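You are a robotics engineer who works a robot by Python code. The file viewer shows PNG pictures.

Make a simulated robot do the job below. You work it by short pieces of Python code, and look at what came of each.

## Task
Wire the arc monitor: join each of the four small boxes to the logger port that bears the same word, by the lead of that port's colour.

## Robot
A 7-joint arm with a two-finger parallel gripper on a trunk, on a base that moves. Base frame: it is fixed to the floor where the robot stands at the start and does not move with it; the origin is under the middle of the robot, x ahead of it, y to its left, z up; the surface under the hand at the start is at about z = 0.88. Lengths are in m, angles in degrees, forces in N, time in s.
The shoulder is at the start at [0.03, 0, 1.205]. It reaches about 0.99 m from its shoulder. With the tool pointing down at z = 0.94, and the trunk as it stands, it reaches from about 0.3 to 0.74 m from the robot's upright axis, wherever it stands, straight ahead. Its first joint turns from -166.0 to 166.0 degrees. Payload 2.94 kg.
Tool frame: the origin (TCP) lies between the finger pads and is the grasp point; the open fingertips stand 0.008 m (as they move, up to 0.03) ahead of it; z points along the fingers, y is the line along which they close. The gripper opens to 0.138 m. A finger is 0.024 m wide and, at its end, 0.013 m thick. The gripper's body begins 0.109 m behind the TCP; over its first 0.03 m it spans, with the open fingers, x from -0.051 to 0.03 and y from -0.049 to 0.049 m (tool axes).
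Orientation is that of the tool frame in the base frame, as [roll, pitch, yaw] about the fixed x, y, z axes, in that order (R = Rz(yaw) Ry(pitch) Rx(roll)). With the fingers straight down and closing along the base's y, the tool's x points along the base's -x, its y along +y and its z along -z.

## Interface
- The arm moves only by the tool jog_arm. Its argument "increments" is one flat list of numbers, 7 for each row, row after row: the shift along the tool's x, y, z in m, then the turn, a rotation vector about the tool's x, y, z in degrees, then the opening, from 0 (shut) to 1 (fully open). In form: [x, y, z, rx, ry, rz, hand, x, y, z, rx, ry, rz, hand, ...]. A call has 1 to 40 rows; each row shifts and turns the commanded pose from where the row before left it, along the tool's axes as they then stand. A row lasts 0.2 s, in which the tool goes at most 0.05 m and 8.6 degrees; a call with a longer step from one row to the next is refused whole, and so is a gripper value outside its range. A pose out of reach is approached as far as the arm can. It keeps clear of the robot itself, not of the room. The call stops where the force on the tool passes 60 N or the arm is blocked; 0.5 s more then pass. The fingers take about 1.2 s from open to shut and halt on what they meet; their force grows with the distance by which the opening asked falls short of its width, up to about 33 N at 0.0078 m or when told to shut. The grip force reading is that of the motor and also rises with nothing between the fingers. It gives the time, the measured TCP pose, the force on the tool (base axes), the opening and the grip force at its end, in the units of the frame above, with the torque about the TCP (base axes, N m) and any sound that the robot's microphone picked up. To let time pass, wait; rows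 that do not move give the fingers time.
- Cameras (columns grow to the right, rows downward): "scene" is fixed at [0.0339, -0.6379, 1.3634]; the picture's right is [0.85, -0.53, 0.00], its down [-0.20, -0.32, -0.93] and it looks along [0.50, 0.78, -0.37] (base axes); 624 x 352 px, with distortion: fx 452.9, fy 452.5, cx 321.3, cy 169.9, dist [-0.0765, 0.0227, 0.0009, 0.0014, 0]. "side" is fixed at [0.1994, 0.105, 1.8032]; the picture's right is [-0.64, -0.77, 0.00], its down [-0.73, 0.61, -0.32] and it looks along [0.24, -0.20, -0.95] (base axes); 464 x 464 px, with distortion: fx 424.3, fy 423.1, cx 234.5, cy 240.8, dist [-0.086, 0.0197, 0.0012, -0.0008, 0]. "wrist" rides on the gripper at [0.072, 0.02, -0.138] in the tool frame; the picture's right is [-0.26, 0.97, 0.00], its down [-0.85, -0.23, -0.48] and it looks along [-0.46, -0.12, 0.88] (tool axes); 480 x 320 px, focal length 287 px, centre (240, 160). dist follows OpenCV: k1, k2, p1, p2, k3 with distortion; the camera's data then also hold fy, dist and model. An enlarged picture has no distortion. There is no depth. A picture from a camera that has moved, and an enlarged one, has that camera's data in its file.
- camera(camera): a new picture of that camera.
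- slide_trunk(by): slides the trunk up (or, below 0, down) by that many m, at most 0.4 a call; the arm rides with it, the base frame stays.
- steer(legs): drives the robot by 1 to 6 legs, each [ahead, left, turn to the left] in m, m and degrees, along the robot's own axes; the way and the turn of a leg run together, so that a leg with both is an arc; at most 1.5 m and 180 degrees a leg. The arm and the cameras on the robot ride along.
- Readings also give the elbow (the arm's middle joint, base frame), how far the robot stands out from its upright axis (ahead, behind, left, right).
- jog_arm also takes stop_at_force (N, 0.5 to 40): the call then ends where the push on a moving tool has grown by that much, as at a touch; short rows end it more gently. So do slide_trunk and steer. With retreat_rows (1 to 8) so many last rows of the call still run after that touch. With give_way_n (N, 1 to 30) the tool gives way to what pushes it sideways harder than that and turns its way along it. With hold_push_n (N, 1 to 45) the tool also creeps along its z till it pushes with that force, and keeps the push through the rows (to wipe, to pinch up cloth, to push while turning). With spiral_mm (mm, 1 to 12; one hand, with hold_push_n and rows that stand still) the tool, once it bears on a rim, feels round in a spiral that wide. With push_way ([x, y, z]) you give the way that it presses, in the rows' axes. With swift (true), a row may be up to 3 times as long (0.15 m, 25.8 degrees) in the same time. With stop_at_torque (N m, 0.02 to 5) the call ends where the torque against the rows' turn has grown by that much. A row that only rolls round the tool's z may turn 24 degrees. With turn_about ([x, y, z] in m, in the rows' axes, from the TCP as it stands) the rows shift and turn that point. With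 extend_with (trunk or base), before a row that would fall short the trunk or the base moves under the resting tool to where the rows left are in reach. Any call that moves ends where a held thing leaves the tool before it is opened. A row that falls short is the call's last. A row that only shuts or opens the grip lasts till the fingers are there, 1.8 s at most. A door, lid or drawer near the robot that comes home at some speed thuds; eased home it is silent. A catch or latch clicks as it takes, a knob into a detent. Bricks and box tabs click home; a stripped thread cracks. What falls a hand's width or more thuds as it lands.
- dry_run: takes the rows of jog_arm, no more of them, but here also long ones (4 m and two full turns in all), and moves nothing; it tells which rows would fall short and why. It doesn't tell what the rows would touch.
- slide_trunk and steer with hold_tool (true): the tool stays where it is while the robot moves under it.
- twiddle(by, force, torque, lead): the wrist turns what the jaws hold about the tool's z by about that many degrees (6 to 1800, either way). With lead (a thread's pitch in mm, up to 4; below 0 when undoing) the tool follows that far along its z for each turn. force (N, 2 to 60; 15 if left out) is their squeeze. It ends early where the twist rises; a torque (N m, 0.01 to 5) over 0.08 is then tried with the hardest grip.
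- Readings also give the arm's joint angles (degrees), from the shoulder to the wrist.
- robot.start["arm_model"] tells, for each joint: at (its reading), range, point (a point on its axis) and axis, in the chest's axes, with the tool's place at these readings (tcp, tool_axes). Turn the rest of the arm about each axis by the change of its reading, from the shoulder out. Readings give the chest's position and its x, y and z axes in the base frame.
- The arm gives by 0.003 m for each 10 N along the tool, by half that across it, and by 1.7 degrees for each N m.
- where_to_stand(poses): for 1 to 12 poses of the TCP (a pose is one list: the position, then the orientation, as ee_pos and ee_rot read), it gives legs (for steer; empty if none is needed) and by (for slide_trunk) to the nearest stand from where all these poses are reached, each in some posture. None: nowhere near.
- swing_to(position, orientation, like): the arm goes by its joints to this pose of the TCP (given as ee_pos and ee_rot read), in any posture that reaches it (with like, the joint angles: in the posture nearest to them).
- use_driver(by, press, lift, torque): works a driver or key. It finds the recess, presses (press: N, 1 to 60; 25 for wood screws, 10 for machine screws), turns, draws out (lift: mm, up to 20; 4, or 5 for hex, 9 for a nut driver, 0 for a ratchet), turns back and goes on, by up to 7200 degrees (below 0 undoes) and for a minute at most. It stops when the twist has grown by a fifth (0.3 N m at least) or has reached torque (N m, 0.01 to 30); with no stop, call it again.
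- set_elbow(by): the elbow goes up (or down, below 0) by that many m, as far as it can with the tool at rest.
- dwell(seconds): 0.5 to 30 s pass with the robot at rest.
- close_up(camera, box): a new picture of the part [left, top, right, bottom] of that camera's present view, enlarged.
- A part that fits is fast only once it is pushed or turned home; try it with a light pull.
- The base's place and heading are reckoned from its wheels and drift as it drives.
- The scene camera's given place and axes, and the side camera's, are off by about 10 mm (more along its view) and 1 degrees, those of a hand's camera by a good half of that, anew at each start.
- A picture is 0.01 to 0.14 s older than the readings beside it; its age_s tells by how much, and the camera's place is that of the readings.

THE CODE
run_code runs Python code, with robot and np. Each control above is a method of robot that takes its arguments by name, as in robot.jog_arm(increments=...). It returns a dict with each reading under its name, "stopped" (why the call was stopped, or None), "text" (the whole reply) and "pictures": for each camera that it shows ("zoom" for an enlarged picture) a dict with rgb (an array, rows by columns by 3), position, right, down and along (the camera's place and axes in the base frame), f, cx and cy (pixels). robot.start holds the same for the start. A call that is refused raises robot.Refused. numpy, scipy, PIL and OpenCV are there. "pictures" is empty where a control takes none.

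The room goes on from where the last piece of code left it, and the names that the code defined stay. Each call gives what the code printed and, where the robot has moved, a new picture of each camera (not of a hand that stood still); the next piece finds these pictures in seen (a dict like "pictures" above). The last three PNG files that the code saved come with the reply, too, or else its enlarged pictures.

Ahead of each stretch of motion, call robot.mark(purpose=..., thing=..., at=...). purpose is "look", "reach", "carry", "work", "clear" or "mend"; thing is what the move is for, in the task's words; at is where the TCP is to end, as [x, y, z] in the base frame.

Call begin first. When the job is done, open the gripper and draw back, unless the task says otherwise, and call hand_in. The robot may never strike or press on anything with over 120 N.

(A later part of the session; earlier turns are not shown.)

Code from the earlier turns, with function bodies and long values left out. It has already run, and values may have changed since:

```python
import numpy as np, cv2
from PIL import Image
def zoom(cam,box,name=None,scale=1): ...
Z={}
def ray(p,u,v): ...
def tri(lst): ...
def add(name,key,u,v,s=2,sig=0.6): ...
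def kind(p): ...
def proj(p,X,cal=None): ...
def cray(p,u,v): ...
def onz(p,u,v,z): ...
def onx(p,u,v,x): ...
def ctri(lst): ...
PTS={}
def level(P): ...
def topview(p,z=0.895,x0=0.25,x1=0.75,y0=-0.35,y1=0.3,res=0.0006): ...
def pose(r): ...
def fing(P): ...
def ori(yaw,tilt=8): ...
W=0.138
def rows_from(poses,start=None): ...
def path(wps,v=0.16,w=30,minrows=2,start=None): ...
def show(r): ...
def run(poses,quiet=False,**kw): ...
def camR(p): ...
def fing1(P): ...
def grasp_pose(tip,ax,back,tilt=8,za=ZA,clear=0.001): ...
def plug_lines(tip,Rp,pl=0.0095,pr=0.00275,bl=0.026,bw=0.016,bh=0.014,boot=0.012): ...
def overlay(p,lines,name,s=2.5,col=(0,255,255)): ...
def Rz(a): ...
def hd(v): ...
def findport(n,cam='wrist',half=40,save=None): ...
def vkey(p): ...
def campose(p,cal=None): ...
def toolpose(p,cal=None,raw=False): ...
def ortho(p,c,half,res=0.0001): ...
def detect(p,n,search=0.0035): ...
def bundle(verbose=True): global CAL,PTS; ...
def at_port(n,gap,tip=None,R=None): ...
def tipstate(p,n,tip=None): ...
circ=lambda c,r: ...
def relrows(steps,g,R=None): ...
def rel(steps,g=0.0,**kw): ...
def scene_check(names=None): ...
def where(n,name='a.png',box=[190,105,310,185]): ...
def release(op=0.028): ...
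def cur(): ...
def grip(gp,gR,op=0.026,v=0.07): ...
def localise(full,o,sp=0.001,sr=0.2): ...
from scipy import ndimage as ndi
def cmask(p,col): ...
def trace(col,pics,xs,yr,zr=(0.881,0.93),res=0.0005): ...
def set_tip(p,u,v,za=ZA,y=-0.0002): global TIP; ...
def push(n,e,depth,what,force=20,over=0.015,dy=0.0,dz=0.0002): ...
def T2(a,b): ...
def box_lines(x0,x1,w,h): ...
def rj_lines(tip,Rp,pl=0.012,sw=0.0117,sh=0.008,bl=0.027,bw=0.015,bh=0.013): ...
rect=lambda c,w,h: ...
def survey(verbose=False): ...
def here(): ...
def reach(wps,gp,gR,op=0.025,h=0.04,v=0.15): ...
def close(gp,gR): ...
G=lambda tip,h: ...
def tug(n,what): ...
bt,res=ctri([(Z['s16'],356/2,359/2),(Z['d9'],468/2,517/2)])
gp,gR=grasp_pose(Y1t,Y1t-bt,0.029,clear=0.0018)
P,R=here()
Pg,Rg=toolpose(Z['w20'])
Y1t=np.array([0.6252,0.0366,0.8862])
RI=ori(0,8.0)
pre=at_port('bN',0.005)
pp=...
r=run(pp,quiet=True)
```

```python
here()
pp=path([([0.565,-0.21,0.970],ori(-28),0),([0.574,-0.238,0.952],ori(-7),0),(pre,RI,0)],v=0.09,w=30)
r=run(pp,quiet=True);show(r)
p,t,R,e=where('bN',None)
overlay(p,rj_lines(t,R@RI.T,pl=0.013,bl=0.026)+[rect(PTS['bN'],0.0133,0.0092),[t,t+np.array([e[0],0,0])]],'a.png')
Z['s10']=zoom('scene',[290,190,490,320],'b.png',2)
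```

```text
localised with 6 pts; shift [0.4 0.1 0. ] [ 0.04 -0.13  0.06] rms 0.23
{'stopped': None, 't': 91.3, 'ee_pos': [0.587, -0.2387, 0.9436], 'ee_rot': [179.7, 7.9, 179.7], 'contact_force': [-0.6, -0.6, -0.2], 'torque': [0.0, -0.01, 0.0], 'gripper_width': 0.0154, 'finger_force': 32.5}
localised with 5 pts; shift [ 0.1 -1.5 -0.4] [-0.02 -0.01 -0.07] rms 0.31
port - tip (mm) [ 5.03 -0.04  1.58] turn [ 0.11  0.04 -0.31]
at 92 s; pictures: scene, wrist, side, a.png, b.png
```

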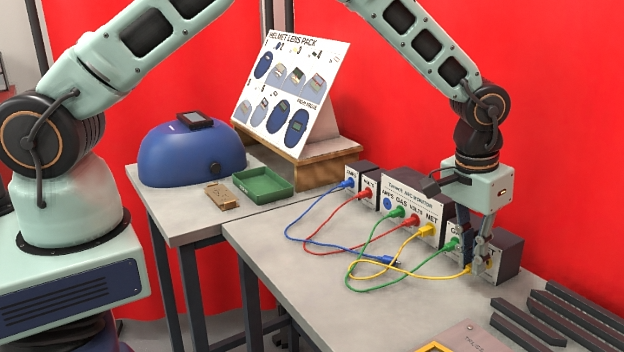

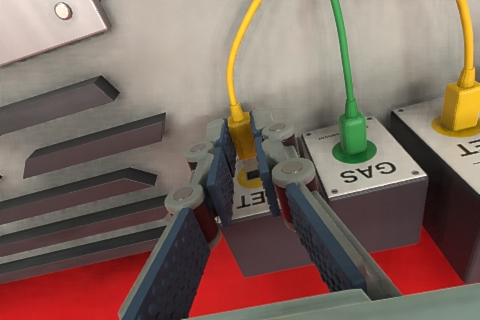

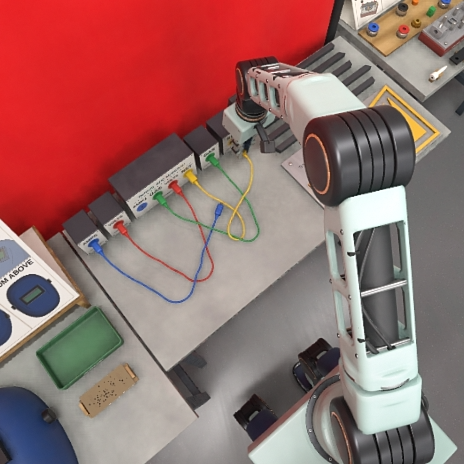

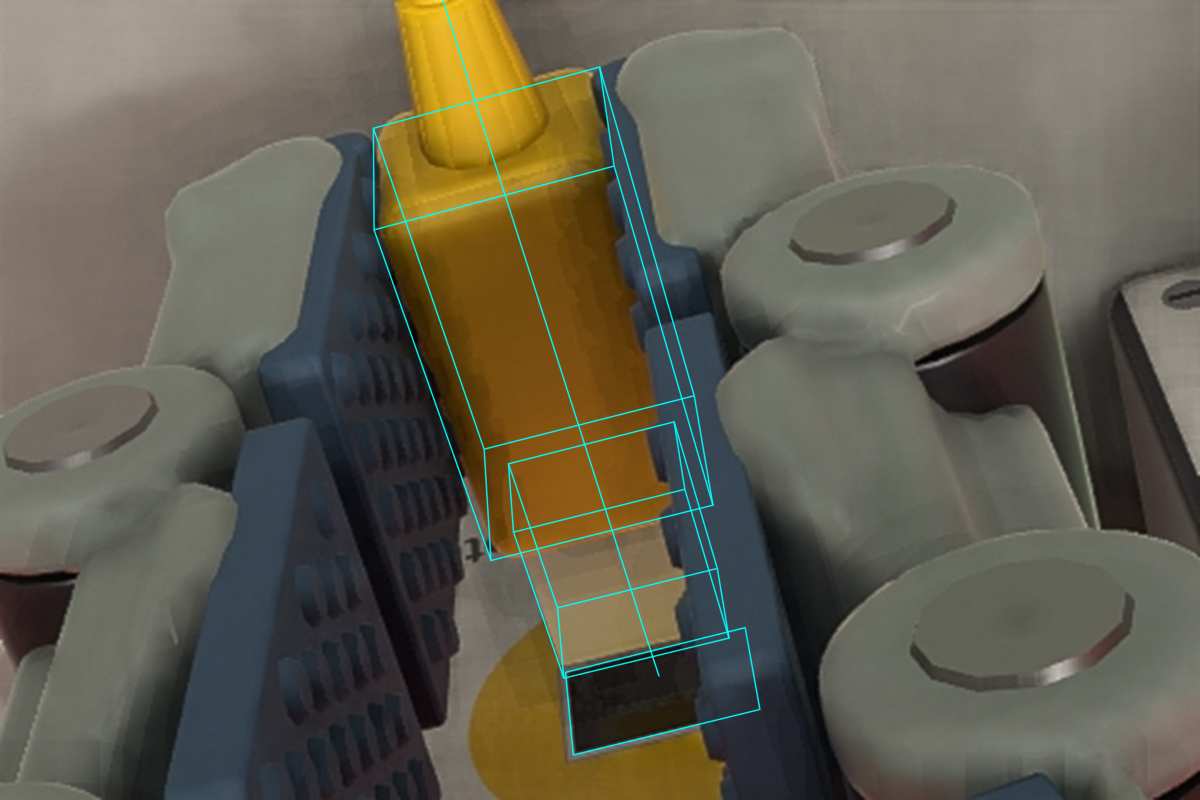

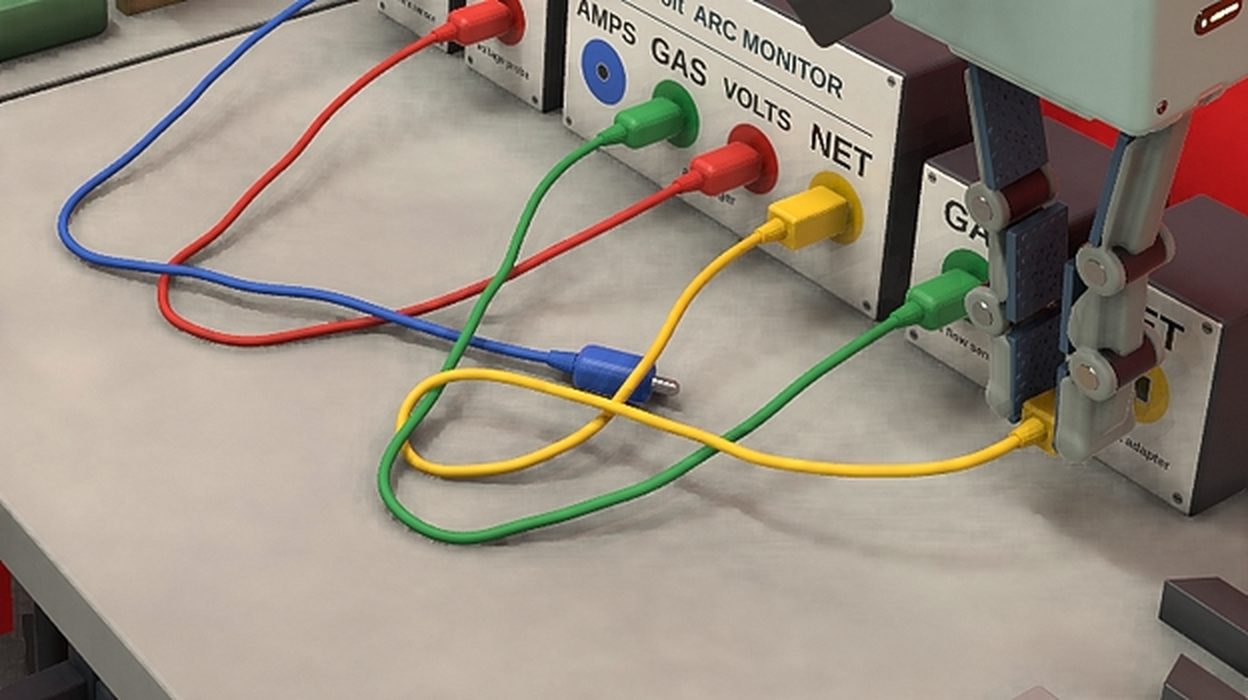

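```python
p,t,R,e=push('bN',e,0.0125,'the yellow plug into the NET box',dy=0.0001,dz=-0.0001)
```

```text
t: 95.1
ee_pos: [0.6056, -0.2398, 0.9453]
ee_rot: [179.5, 7.1, 179.8]
contact_force: [-4.8, 0.1, 2.8]
torque: [0.01, 0.03, 0.03]
gripper_width: 0.0154
finger_force: 33.0
heard: snap
stopped in row 15: the force on the tool changed by as much as was asked; the commanded pose now lies on the row's line, as far along as the tool got
localised with 5 pts; shift [0.3 0.3 0.7] [ 0.06 -0.04 -0.03] rms 0.34
port - tip (mm) [-12.38   0.27   0.05] turn [ 0.43  0.74 -0.16]
at 95 s; pictures: scene, wrist, side, a.png
```

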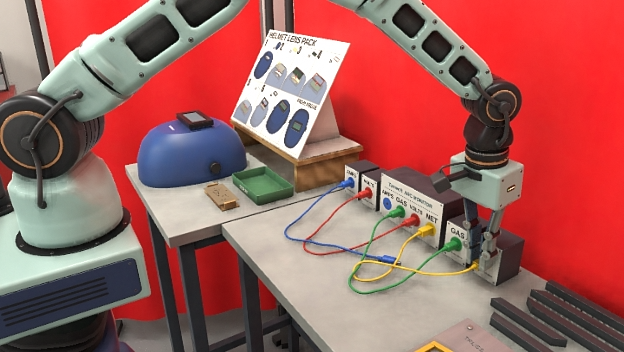

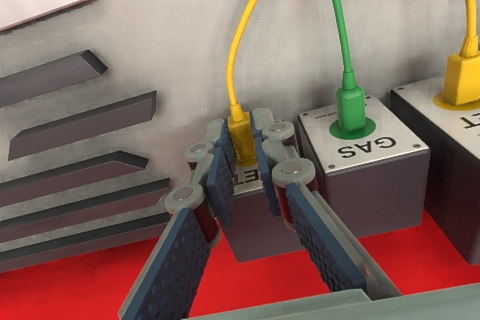

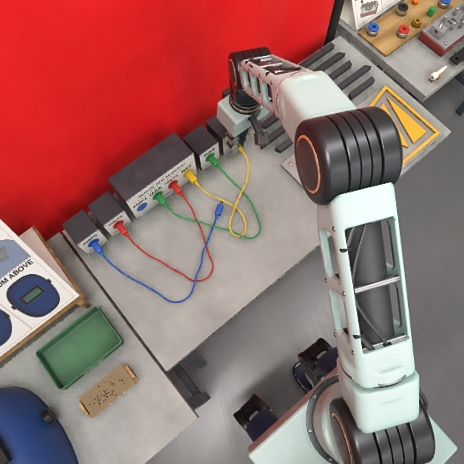

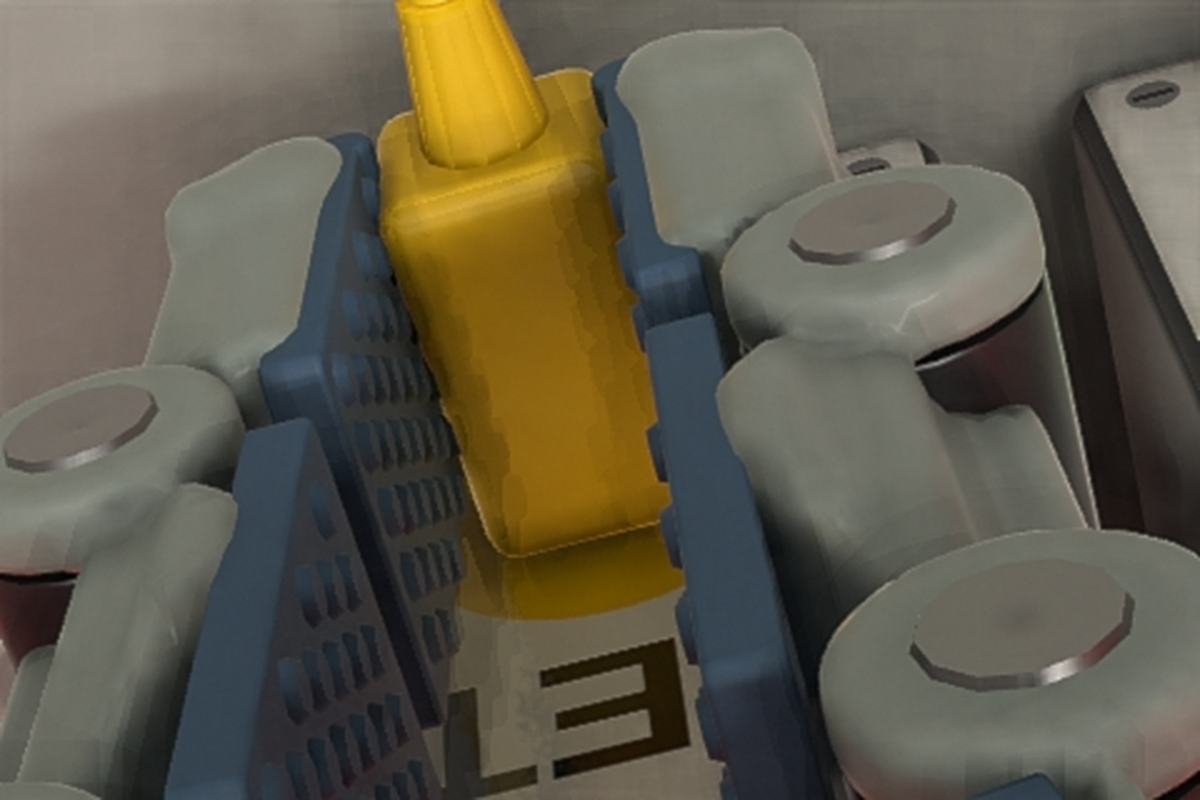

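```python
p,t,R,e=tug('bN','the yellow plug in the NET box')
Z['s17']=zoom('scene',[340,228,444,290],'a.png',2)
Z['d10']=zoom('side',[180,168,262,250],'b.png',2)
p=zoom('side',[75,120,305,350]);Image.fromarray(topview(p,z=0.89)).save('c.png')
```

```text
t: 96.1
ee_pos: [0.6049, -0.2384, 0.9452]
ee_rot: [179.6, 8.5, 179.8]
contact_force: [3.4, -0.1, 0.5]
mean force: [2.29, 0.24, 1.24]
torque: [0.0, -0.1, -0.01]
gripper_width: 0.0154
finger_force: 32.9
localised with 6 pts; shift [ 0.4  0.5 -0.2] [-0.08 -0.09  0.03] rms 0.34
port - tip (mm) [-12.35   0.31  -0.16] turn [ 0.34 -0.62 -0.12]
at 96 s; pictures: scene, wrist, side, a.png, b.png, c.png
```

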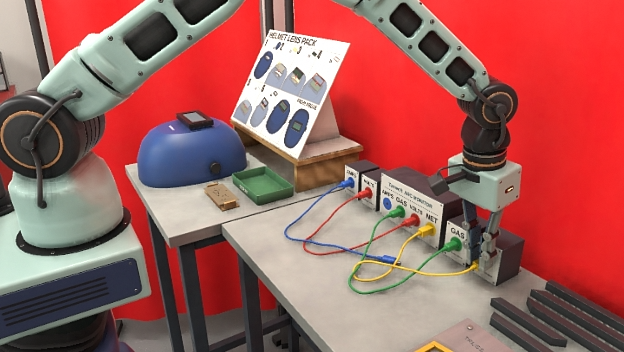

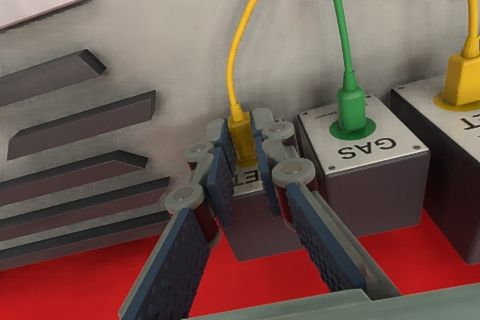

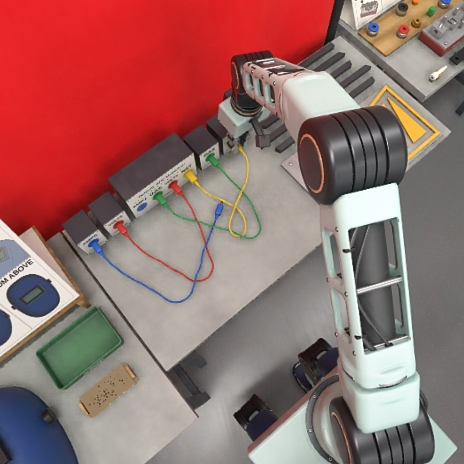

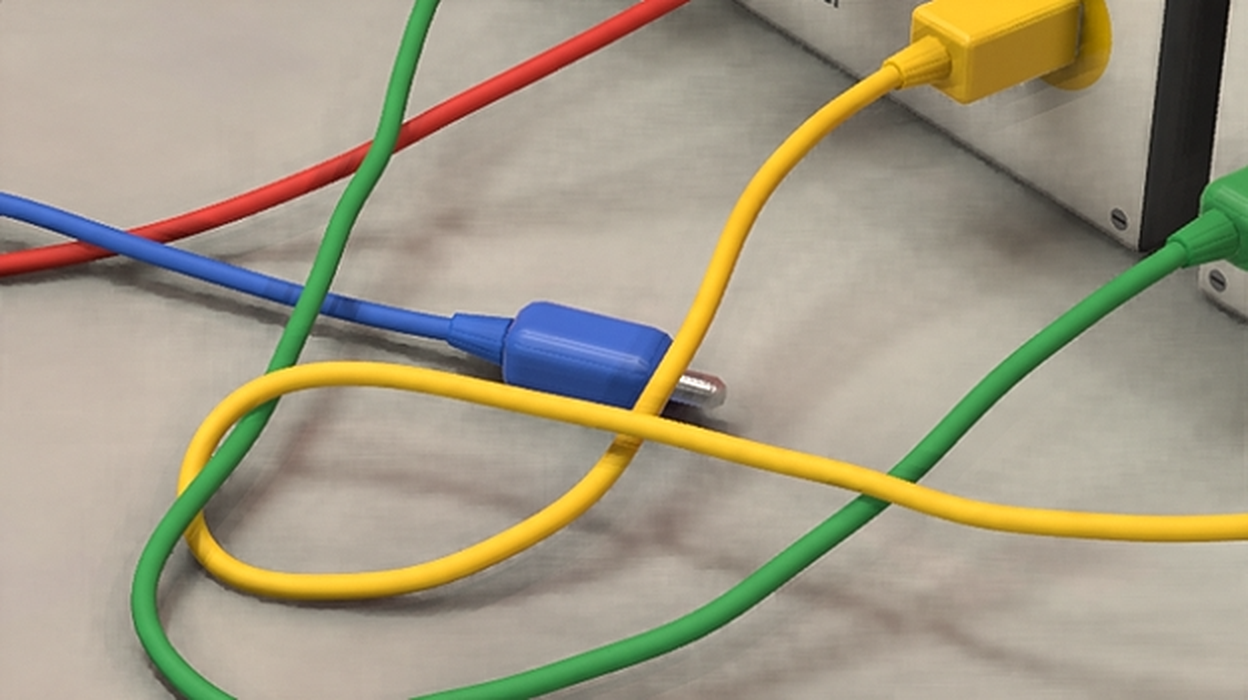

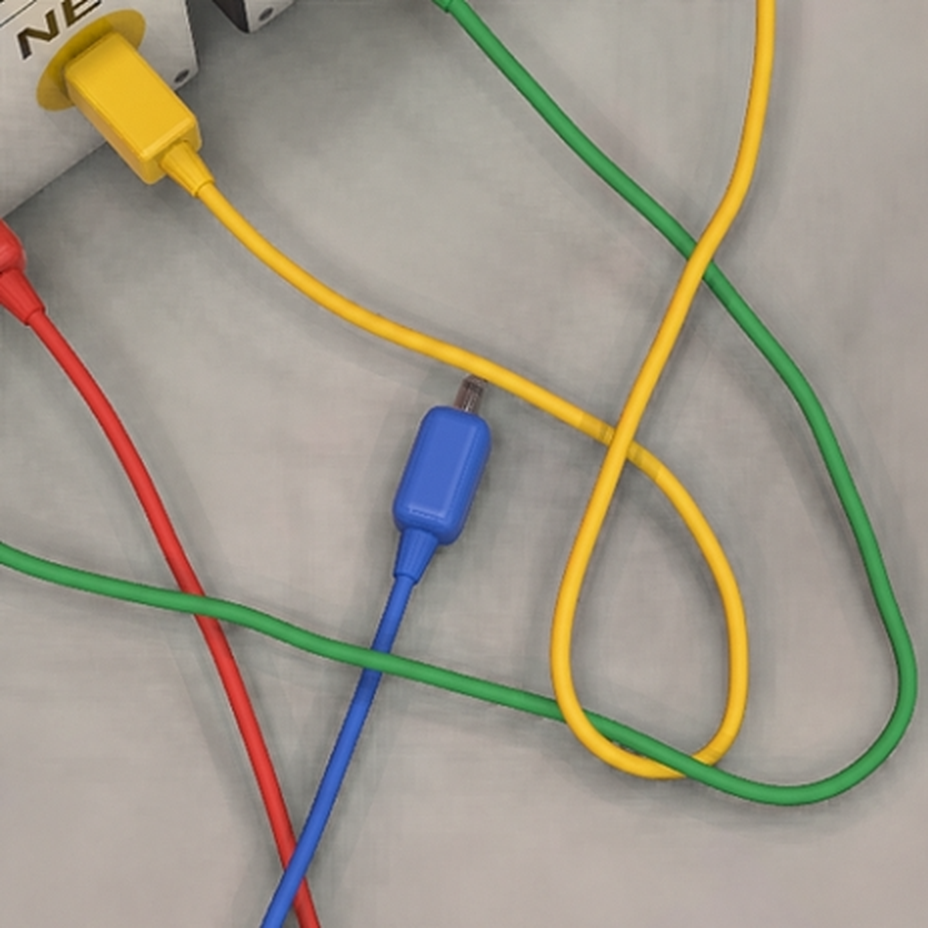

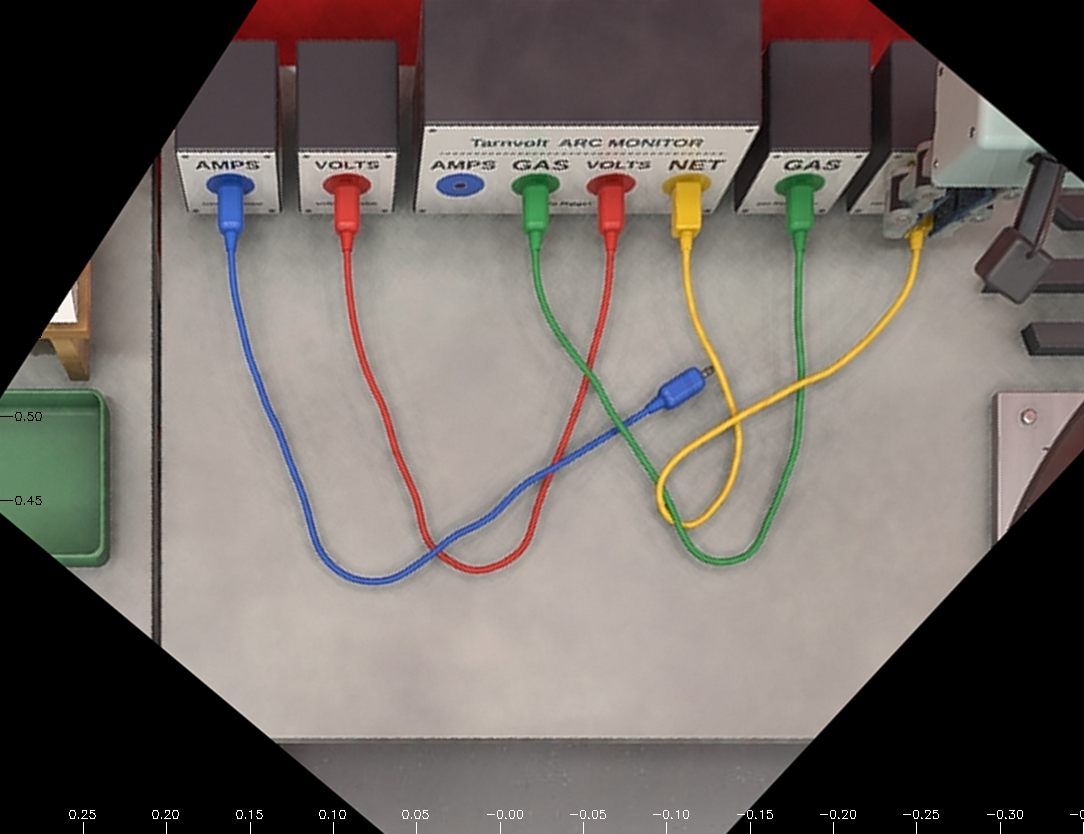

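```python
tip,res=ctri([(Z['s17'],726/2,392/2),(Z['d10'],474/2,375/2)]);bt,res2=ctri([(Z['s17'],450/2,328/2),(Z['d10'],405/2,578/2)])
print(tip,bt,res,res2,hd(tip-bt),np.linalg.norm(tip-bt),'pitch',np.degrees(np.arcsin((tip-bt)[2]/np.linalg.norm(tip-bt))))
gp,gR=grasp_pose(tip,tip-bt,0.0255,za=0.8875,clear=0.002);print(gp)
def cloud(col,pics,res=0.001):
    D=[ndi.distance_transform_edt(cmask(p,col))/p['f']*1000 for p in pics]
    Gd=np.stack(np.meshgrid(np.arange(0.46,0.57,res),np.arange(-0.17,-0.04,res),np.arange(0.881,0.94,res),indexing='ij'),-1).reshape(-1,3)
    ok=np.ones(len(Gd),bool)
    for p,d in zip(pics,D):
        uv=proj(p,Gd)-0.5;ok&=ndi.map_coordinates(d,[uv[:,1],uv[:,0]],order=1)>1.2
    return Gd[ok]
import PIL.ImageDraw as ID
im=Image.new('RGB',(900,900),'white');dr=ID.Draw(im);S=6000
px=lambda q:(450-q[1]*S,450+q[0]*S)
for col in ['yellow','green','red']:
    q=(cloud(col,[Z['s17'],Z['d10']])-gp)@gR
    for a in q: x,y=px(a);dr.ellipse([x-9,y-9,x+9,y+9],fill=dict(yellow='orange').get(col,col))
    for a in q[::max(1,len(q)//25)]: dr.text(px(a),'%.0f'%((0.03-a[2])*1000),fill='black')
for s in (1,-1):
    for y1,c in((0.025,'black'),(0.036,'grey')):
        a,b=px([-0.013,s*0.012]),px([0.013,s*y1]);dr.rectangle([min(a[0],b[0]),a[1],max(a[0],b[0]),b[1]],outline=c)
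dr.line([px((tip-gp)@gR),px((bt-gp)@gR)],fill='blue',width=8)
im.save('a.png')
L=plug_lines(tip,Rz(hd(tip-bt)),bw=0.013,bh=0.015)
overlay(Z['s17'],L,'b.png',2);overlay(Z['d10'],L,'c.png',2)
```

```text
[ 0.53180765 -0.12886952  0.88623776] [ 0.50569459 -0.08920059  0.88610011] [np.float64(0.03), np.float64(0.03)] [np.float64(0.18), np.float64(0.18)] -56.64409317076402 0.047492479388890056 pitch 0.16607138097192625
[ 0.51578706 -0.10453228  0.91337812]
at 96 s; pictures: a.png, b.png, c.png
```

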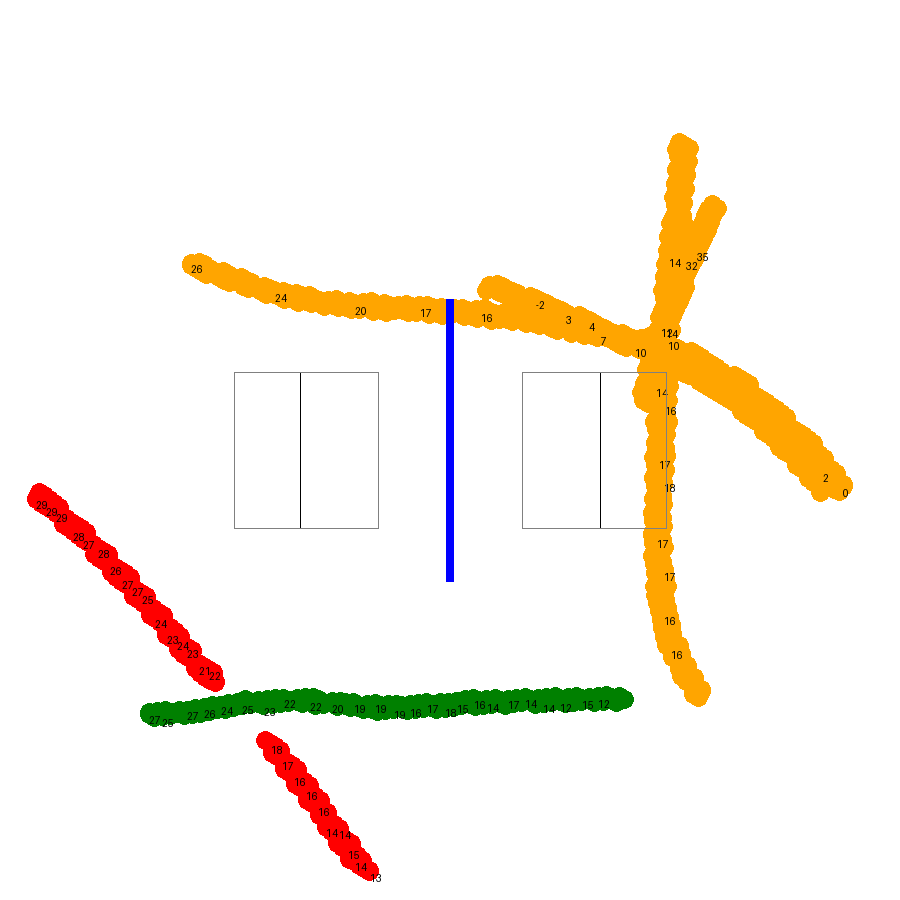

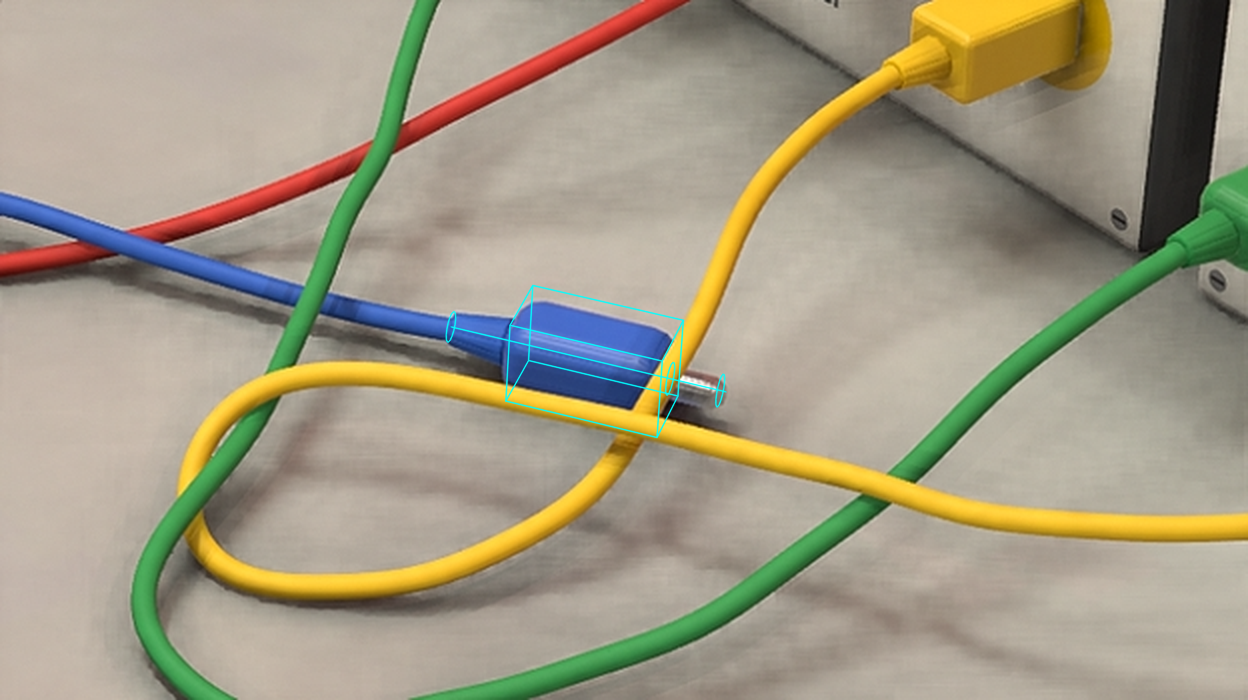

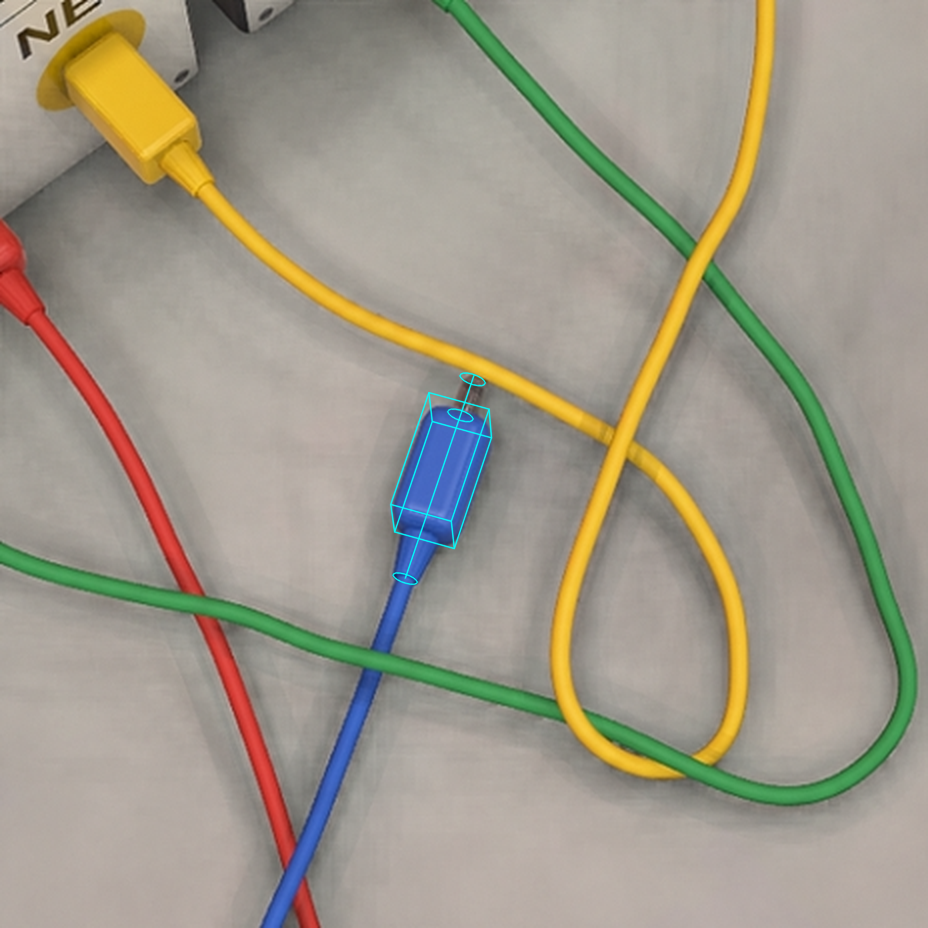

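```python
gp,gR=grasp_pose(tip,tip-bt,0.0255,clear=0.0018)
release(0.026)
P,R=here()
robot.mark(purpose='reach',thing='blue lead, second plug',at=gp.tolist())
reach([(P+[-0.007,0,0.03],ori(-2),0.026/W),([0.545,-0.16,0.985],ori(-33),0.026/W)],gp,gR,op=0.024,h=0.045)
overlay(zoom('wrist',[185,90,320,180]),plug_lines(tip,Rz(hd(tip-bt)),bw=0.015,bh=0.013),'a.png')
Z['s18']=zoom('scene',[340,228,444,290],'b.png',2)
```

```text
released [-0.7, 0.0, 0.3] 0.0262 None
localised with 4 pts; shift [-0.3  0.8  0.5] [ 0.01 -0.02  0.06] rms 0.33
{'stopped': None, 't': 100.4, 'ee_pos': [0.5166, -0.1039, 0.9138], 'ee_rot': [179.8, 8.0, 123.4], 'contact_force': [-0.7, 0.3, 0.2], 'torque': [-0.03, 0.03, -0.02], 'gripper_width': 0.0237, 'finger_force': 0.0}
localised with 2 pts; shift [ 0.  -0.4  0.1] [-0.08 -0.02  0.03] rms 0.12
off [0.0001 0.0009 0.0021] [-0.09 -0.11  0.07]
at 100 s; pictures: scene, wrist, side, a.png, b.png
```

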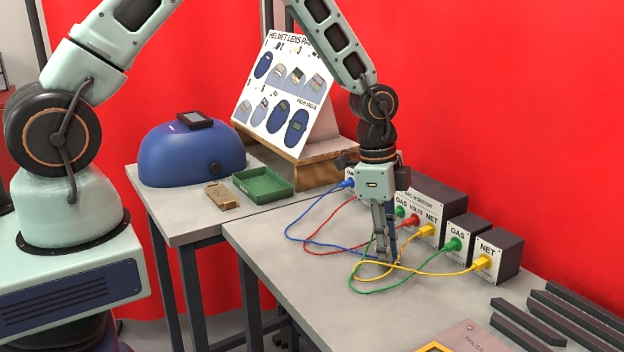

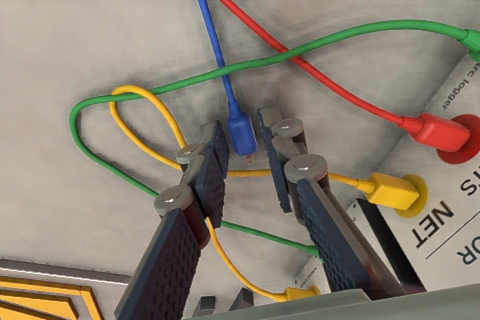

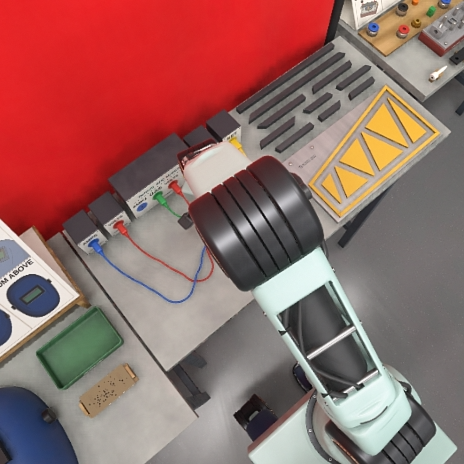

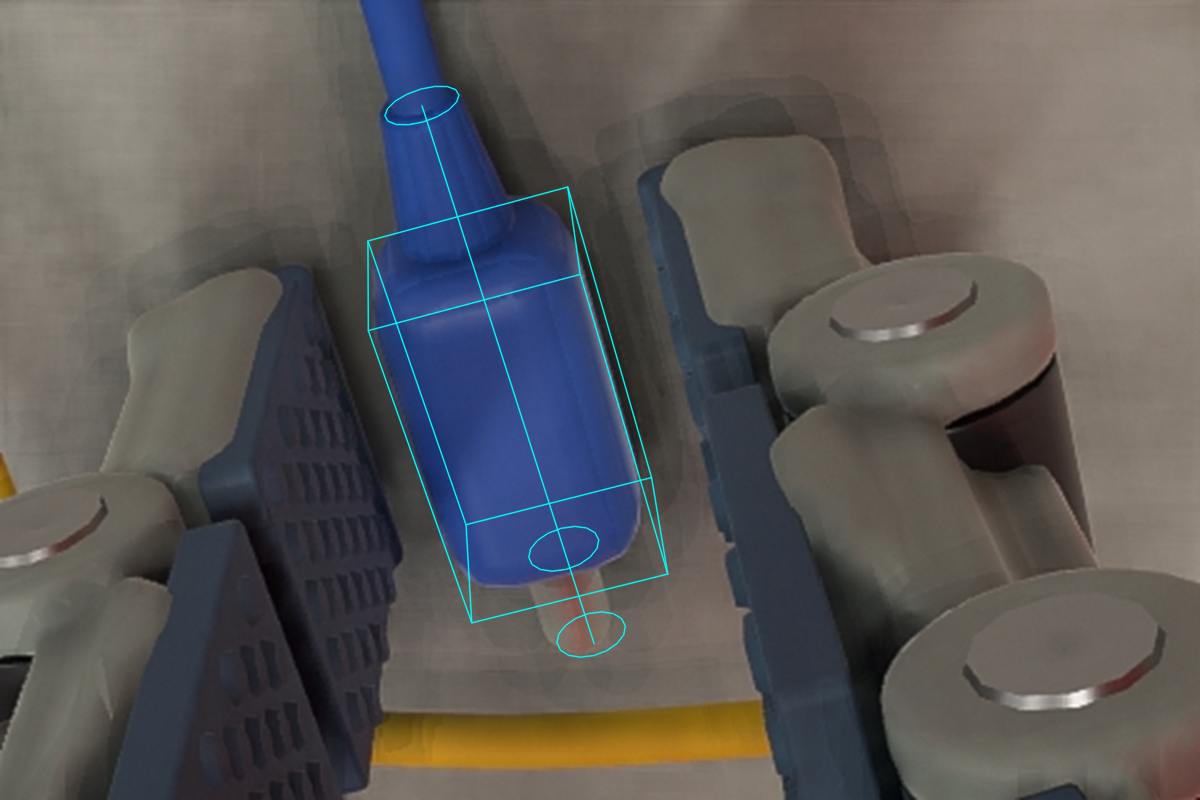

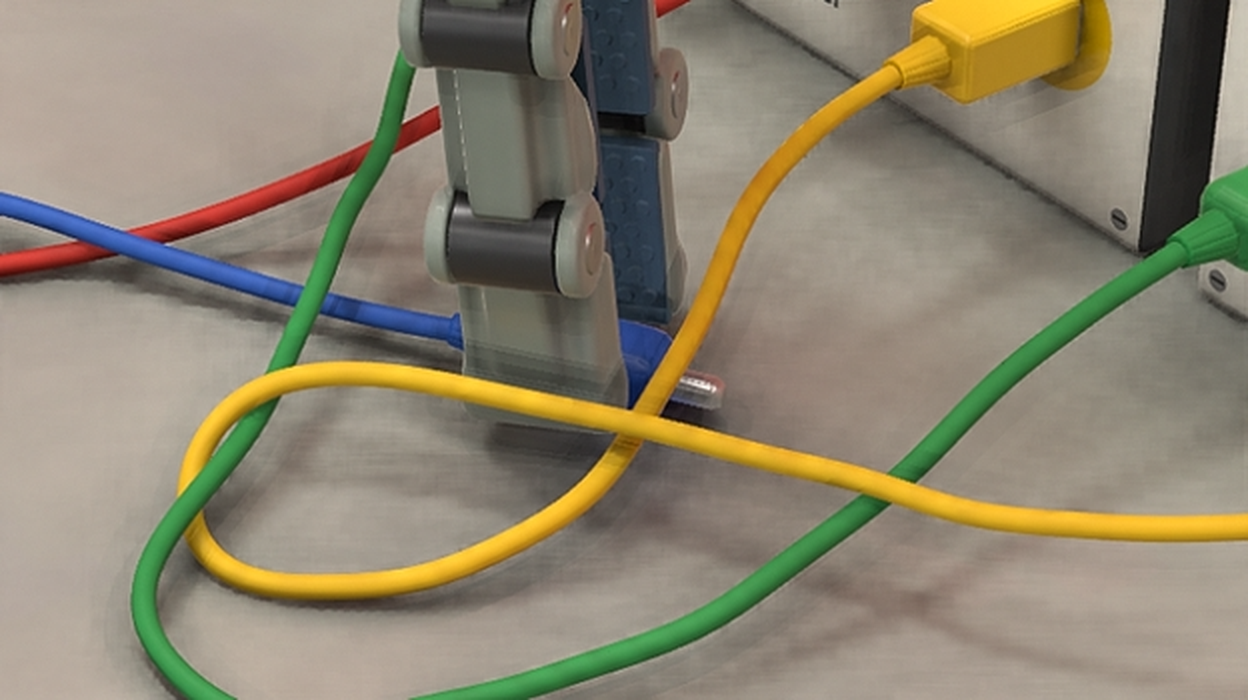

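```python
Z['w21']=close(gp+[0,0,0.0004],gR)
Z['s19']=zoom('scene',[345,215,449,277],'b.png',2)
```

```text
{'stopped': None, 't': 101.3, 'ee_pos': [0.5146, -0.1037, 0.9136], 'ee_rot': [179.8, 8.0, 123.4], 'contact_force': [0.6, -0.3, 0.2], 'torque': [-0.02, 0.0, -0.01], 'gripper_width': 0.0153, 'finger_force': 33.2}
localised with 2 pts; shift [-0.3 -0.  -0.2] [-0.03  0.05  0.01] rms 0.1
off [-0.0002 -0.      0.0006] [179.96   8.11 123.43]
at 101 s; pictures: scene, wrist, side, a.png, b.png
```

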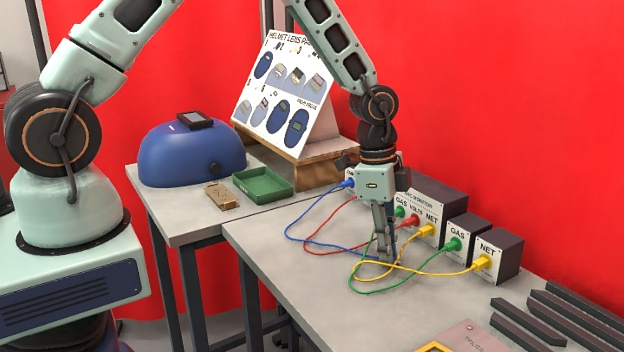

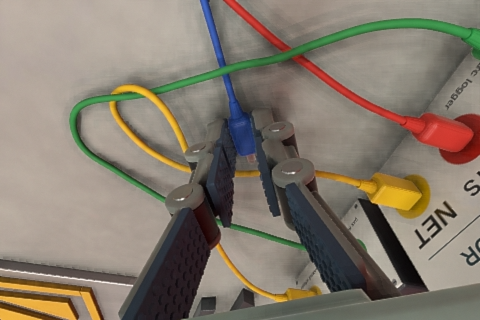

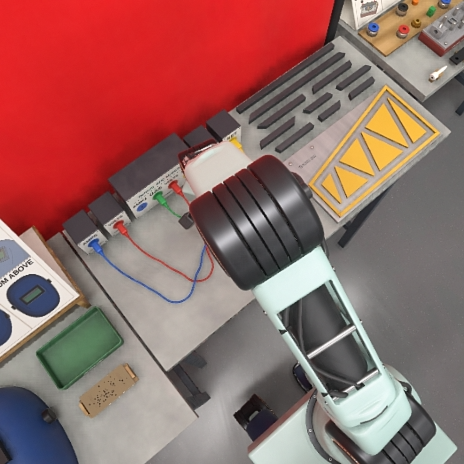

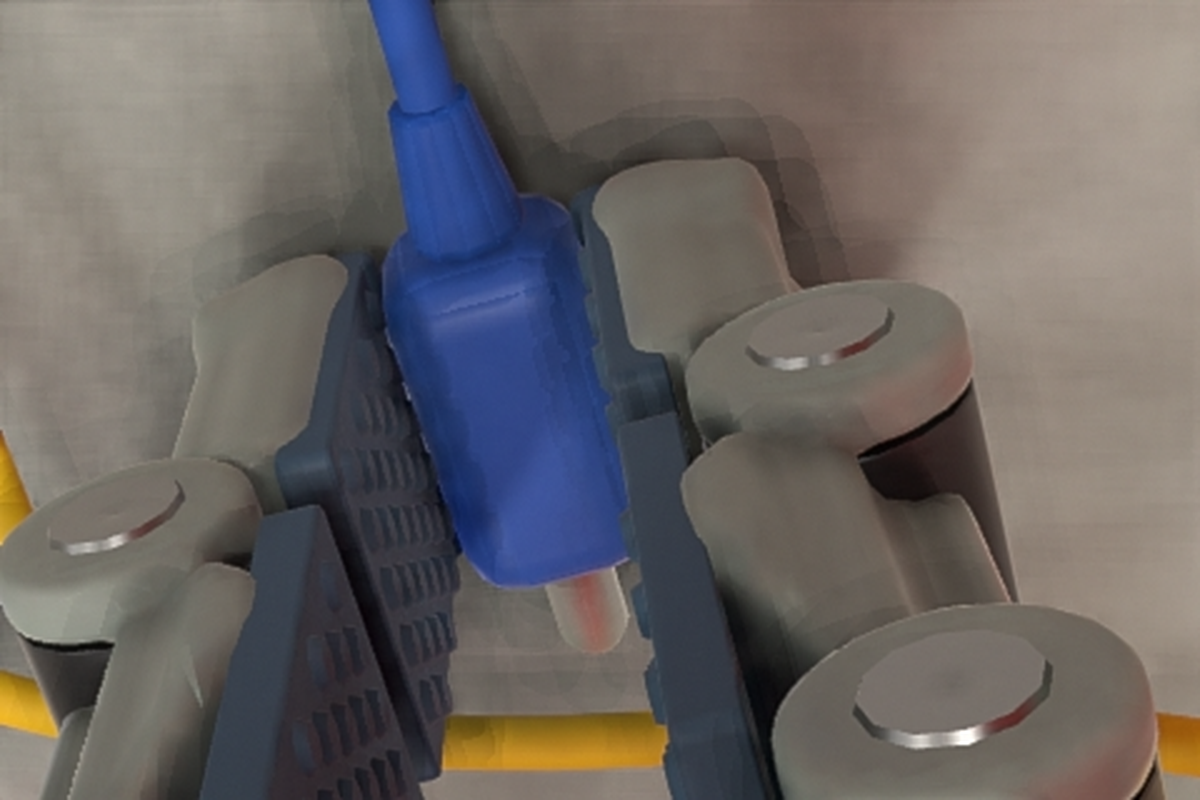

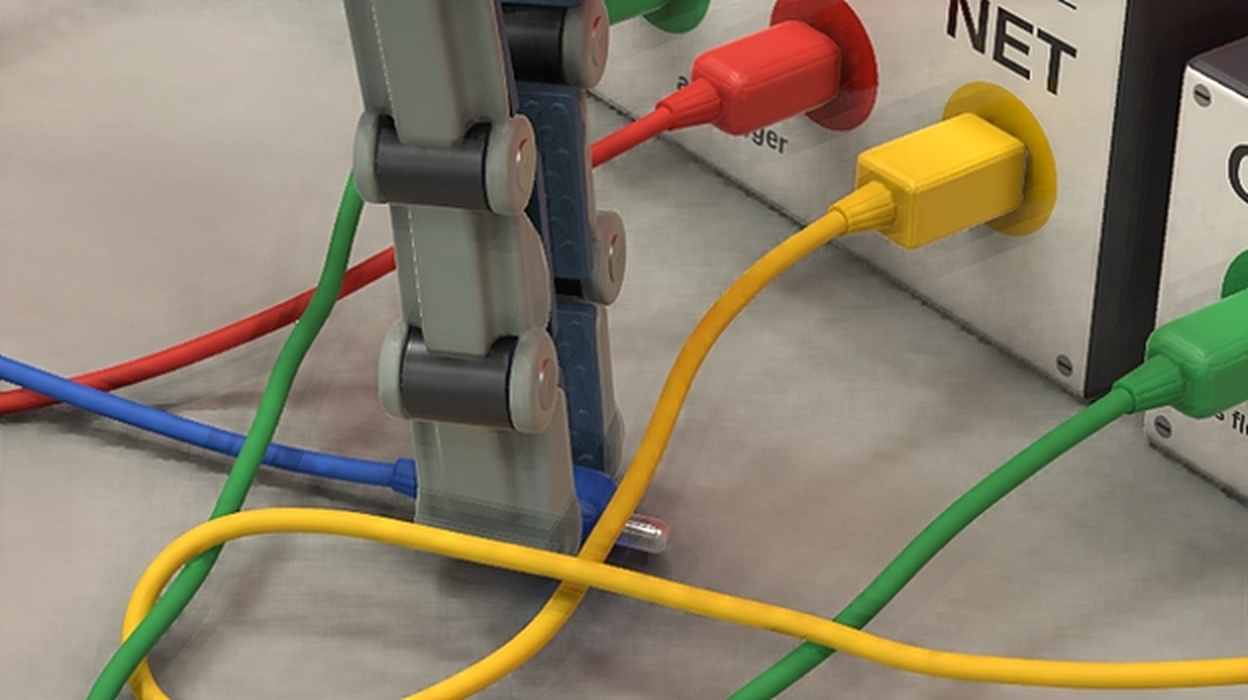

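```python
P7,R7=toolpose(Z['w7']);caps={}
for n,a,b in [('Lp',(424,235),(779,295)),('Lm',(596,299),(144,460)),('Up',(400,52),(898,615))]:
    X,res=ctri([(Z['s5'],a[0]/2,a[1]/2),(Z['w7'],b[0]/2.5,b[1]/2.5)]);caps[n]=(X-P7)@R7;print(n,caps[n].round(4),res)
Pg,Rg=toolpose(Z['w21'])
Lz=(caps['Lp']+caps['Lm']*[1,-1,1])/2
for q,uv in [(Lz*[-1,-1,1],(545,381)),(Lz*[-1,1,1],(612,255)),(caps['Up']*[-1,-1,1],(521,160)),(caps['Up']*[-1,1,1],(593,38))]:
    X=Pg+Rg@q;print((proj(Z['s19'],X)*2).round(1),uv,'px per mm z',((proj(Z['s19'],X+[0,0,.001])-proj(Z['s19'],X))*2).round(1))
X,res=ctri([(Z['w21'],600/2.5,652/2.5),(Z['s19'],669/2,539/2)]);print(X,res,(X-Pg)@Rg)
set_tip(Z['w21'],600,651)
```

```text
Lp [ 0.0136  0.021  -0.0089] [np.float64(0.12), np.float64(0.12)]
Lm [ 0.0136 -0.0207 -0.0091] [np.float64(0.07), np.float64(0.07)]
Up [ 0.0138  0.022  -0.0491] [np.float64(0.16), np.float64(0.16)]
[548.8 379.1] (545, 381) px per mm z [ 0.3 -5.3]
[618.3 253.7] (612, 255) px per mm z [ 0.4 -5.2]
[526.3 159. ] (521, 160) px per mm z [ 0.3 -5.5]
[601.6  34.7] (593, 38) px per mm z [ 0.4 -5.4]
[ 0.53134216 -0.12922104  0.88656133] [np.float64(0.32), np.float64(0.32)] [-0.02502356 -0.0004127   0.03142776]
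tip in tool [-0.0255 -0.0003  0.0319]
at 101 s; pictures: none, as the robot has not moved
```

```python
TIP=np.array([-0.0251,-0.0003,0.0314]);RI=ori(0,8.0)
pre=at_port('LA',0.005);print(pre)
robot.mark(purpose='carry',thing='blue lead, second plug, to the logger AMPS port',at=pre.tolist())
ax=(tip-bt)/np.linalg.norm(tip-bt)
pp=path([(Pg-ax*0.008+[0,0,0.009],gR,0),([0.517,-0.098,0.955],ori(-52),0),([0.56,-0.085,0.98],ori(-25),0),([0.575,-0.04,0.985],ori(2),0)],v=0.09,w=30)
print(robot.dry_run(increments=rows_from(pp))['text'])
r=run(pp,quiet=True);show(r)
Z['s10']=zoom('scene',[290,180,490,310],'a.png',2)
```

```text
[0.59191205 0.02682064 0.94445667]
every row is in reach
{'stopped': None, 't': 104.4, 'ee_pos': [0.576, -0.04, 0.9829], 'ee_rot': [-180.0, 8.1, -178.2], 'contact_force': [0.3, 0.2, -0.4], 'torque': [0.03, 0.0, -0.02], 'gripper_width': 0.0153, 'finger_force': 32.5}
at 104 s; pictures: scene, wrist, side, a.png
```

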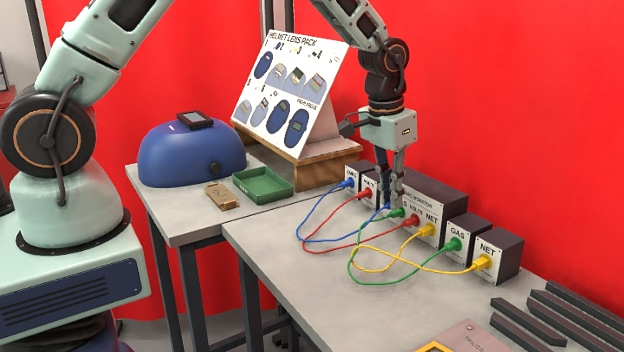

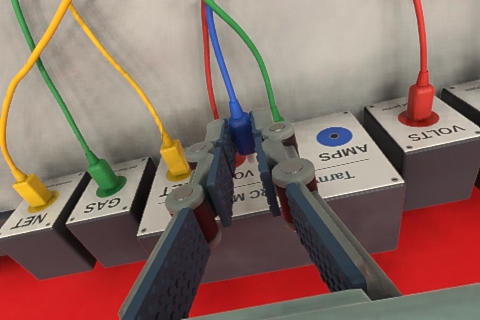

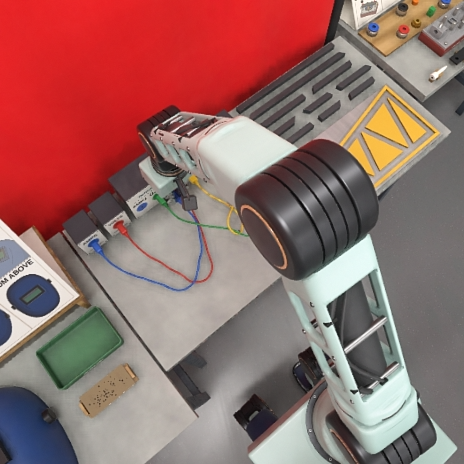

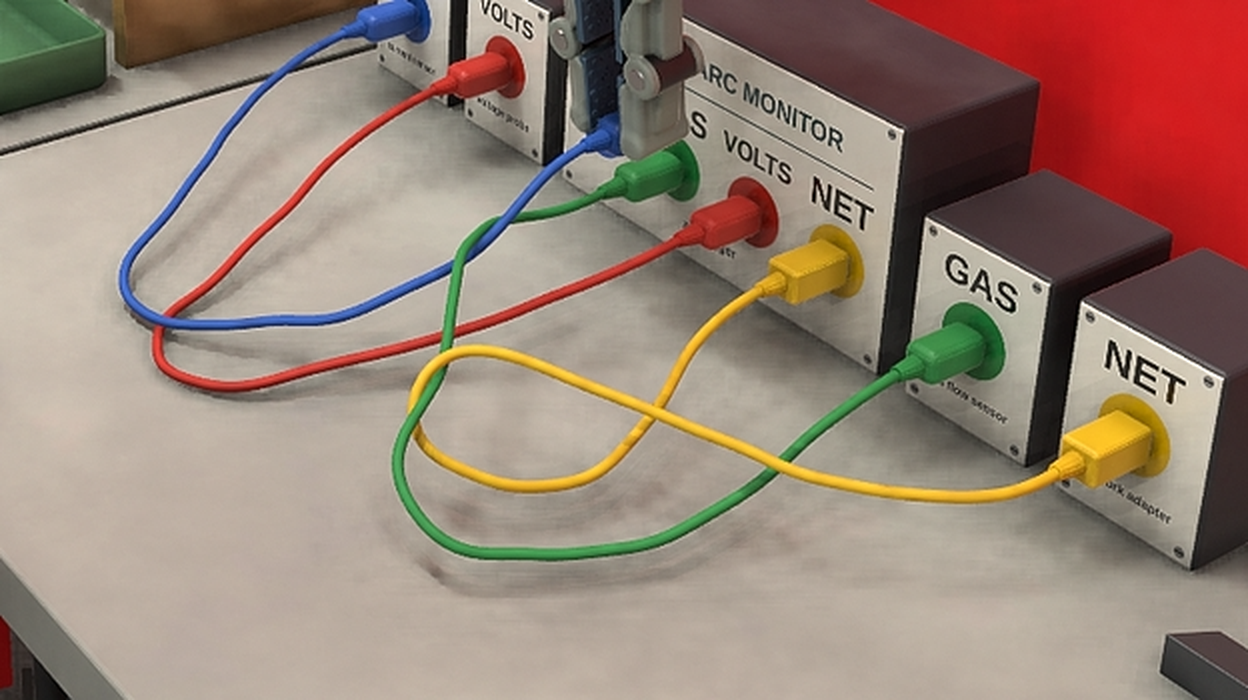

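```python
here()
pp=path([([0.579,0.012,0.976],ori(8),0),([0.583,0.027,0.954],ori(3),0),(pre,RI,0)],v=0.08,w=30)
r=run(pp,quiet=True);show(r)
p,t,R,e=where('LA',None)
overlay(p,plug_lines(t,R@RI.T,bw=0.015,bh=0.013)+[circ(PTS['LA'],0.0031),[t,t+np.array([e[0],0,0])]],'a.png')
Z['s10']=zoom('scene',[290,180,490,310],'b.png',2)
```

```text
localised with 12 pts; shift [-0.2 -0.9 -1.1] [ 0.02 -0.14 -0.01] rms 0.46
{'stopped': None, 't': 106.6, 'ee_pos': [0.5921, 0.0279, 0.9452], 'ee_rot': [179.8, 7.9, -180.0], 'contact_force': [-0.1, -0.6, 0.7], 'torque': [-0.02, -0.02, 0.02], 'gripper_width': 0.0153, 'finger_force': 33.1}
localised with 8 pts; shift [ 0.   0.2 -1. ] [ 0.03 -0.06  0.02] rms 0.48
port - tip (mm) [ 4.95 -0.92 -0.55] turn [ 0.15 -0.14  0.12]
at 107 s; pictures: scene, wrist, side, a.png, b.png
```

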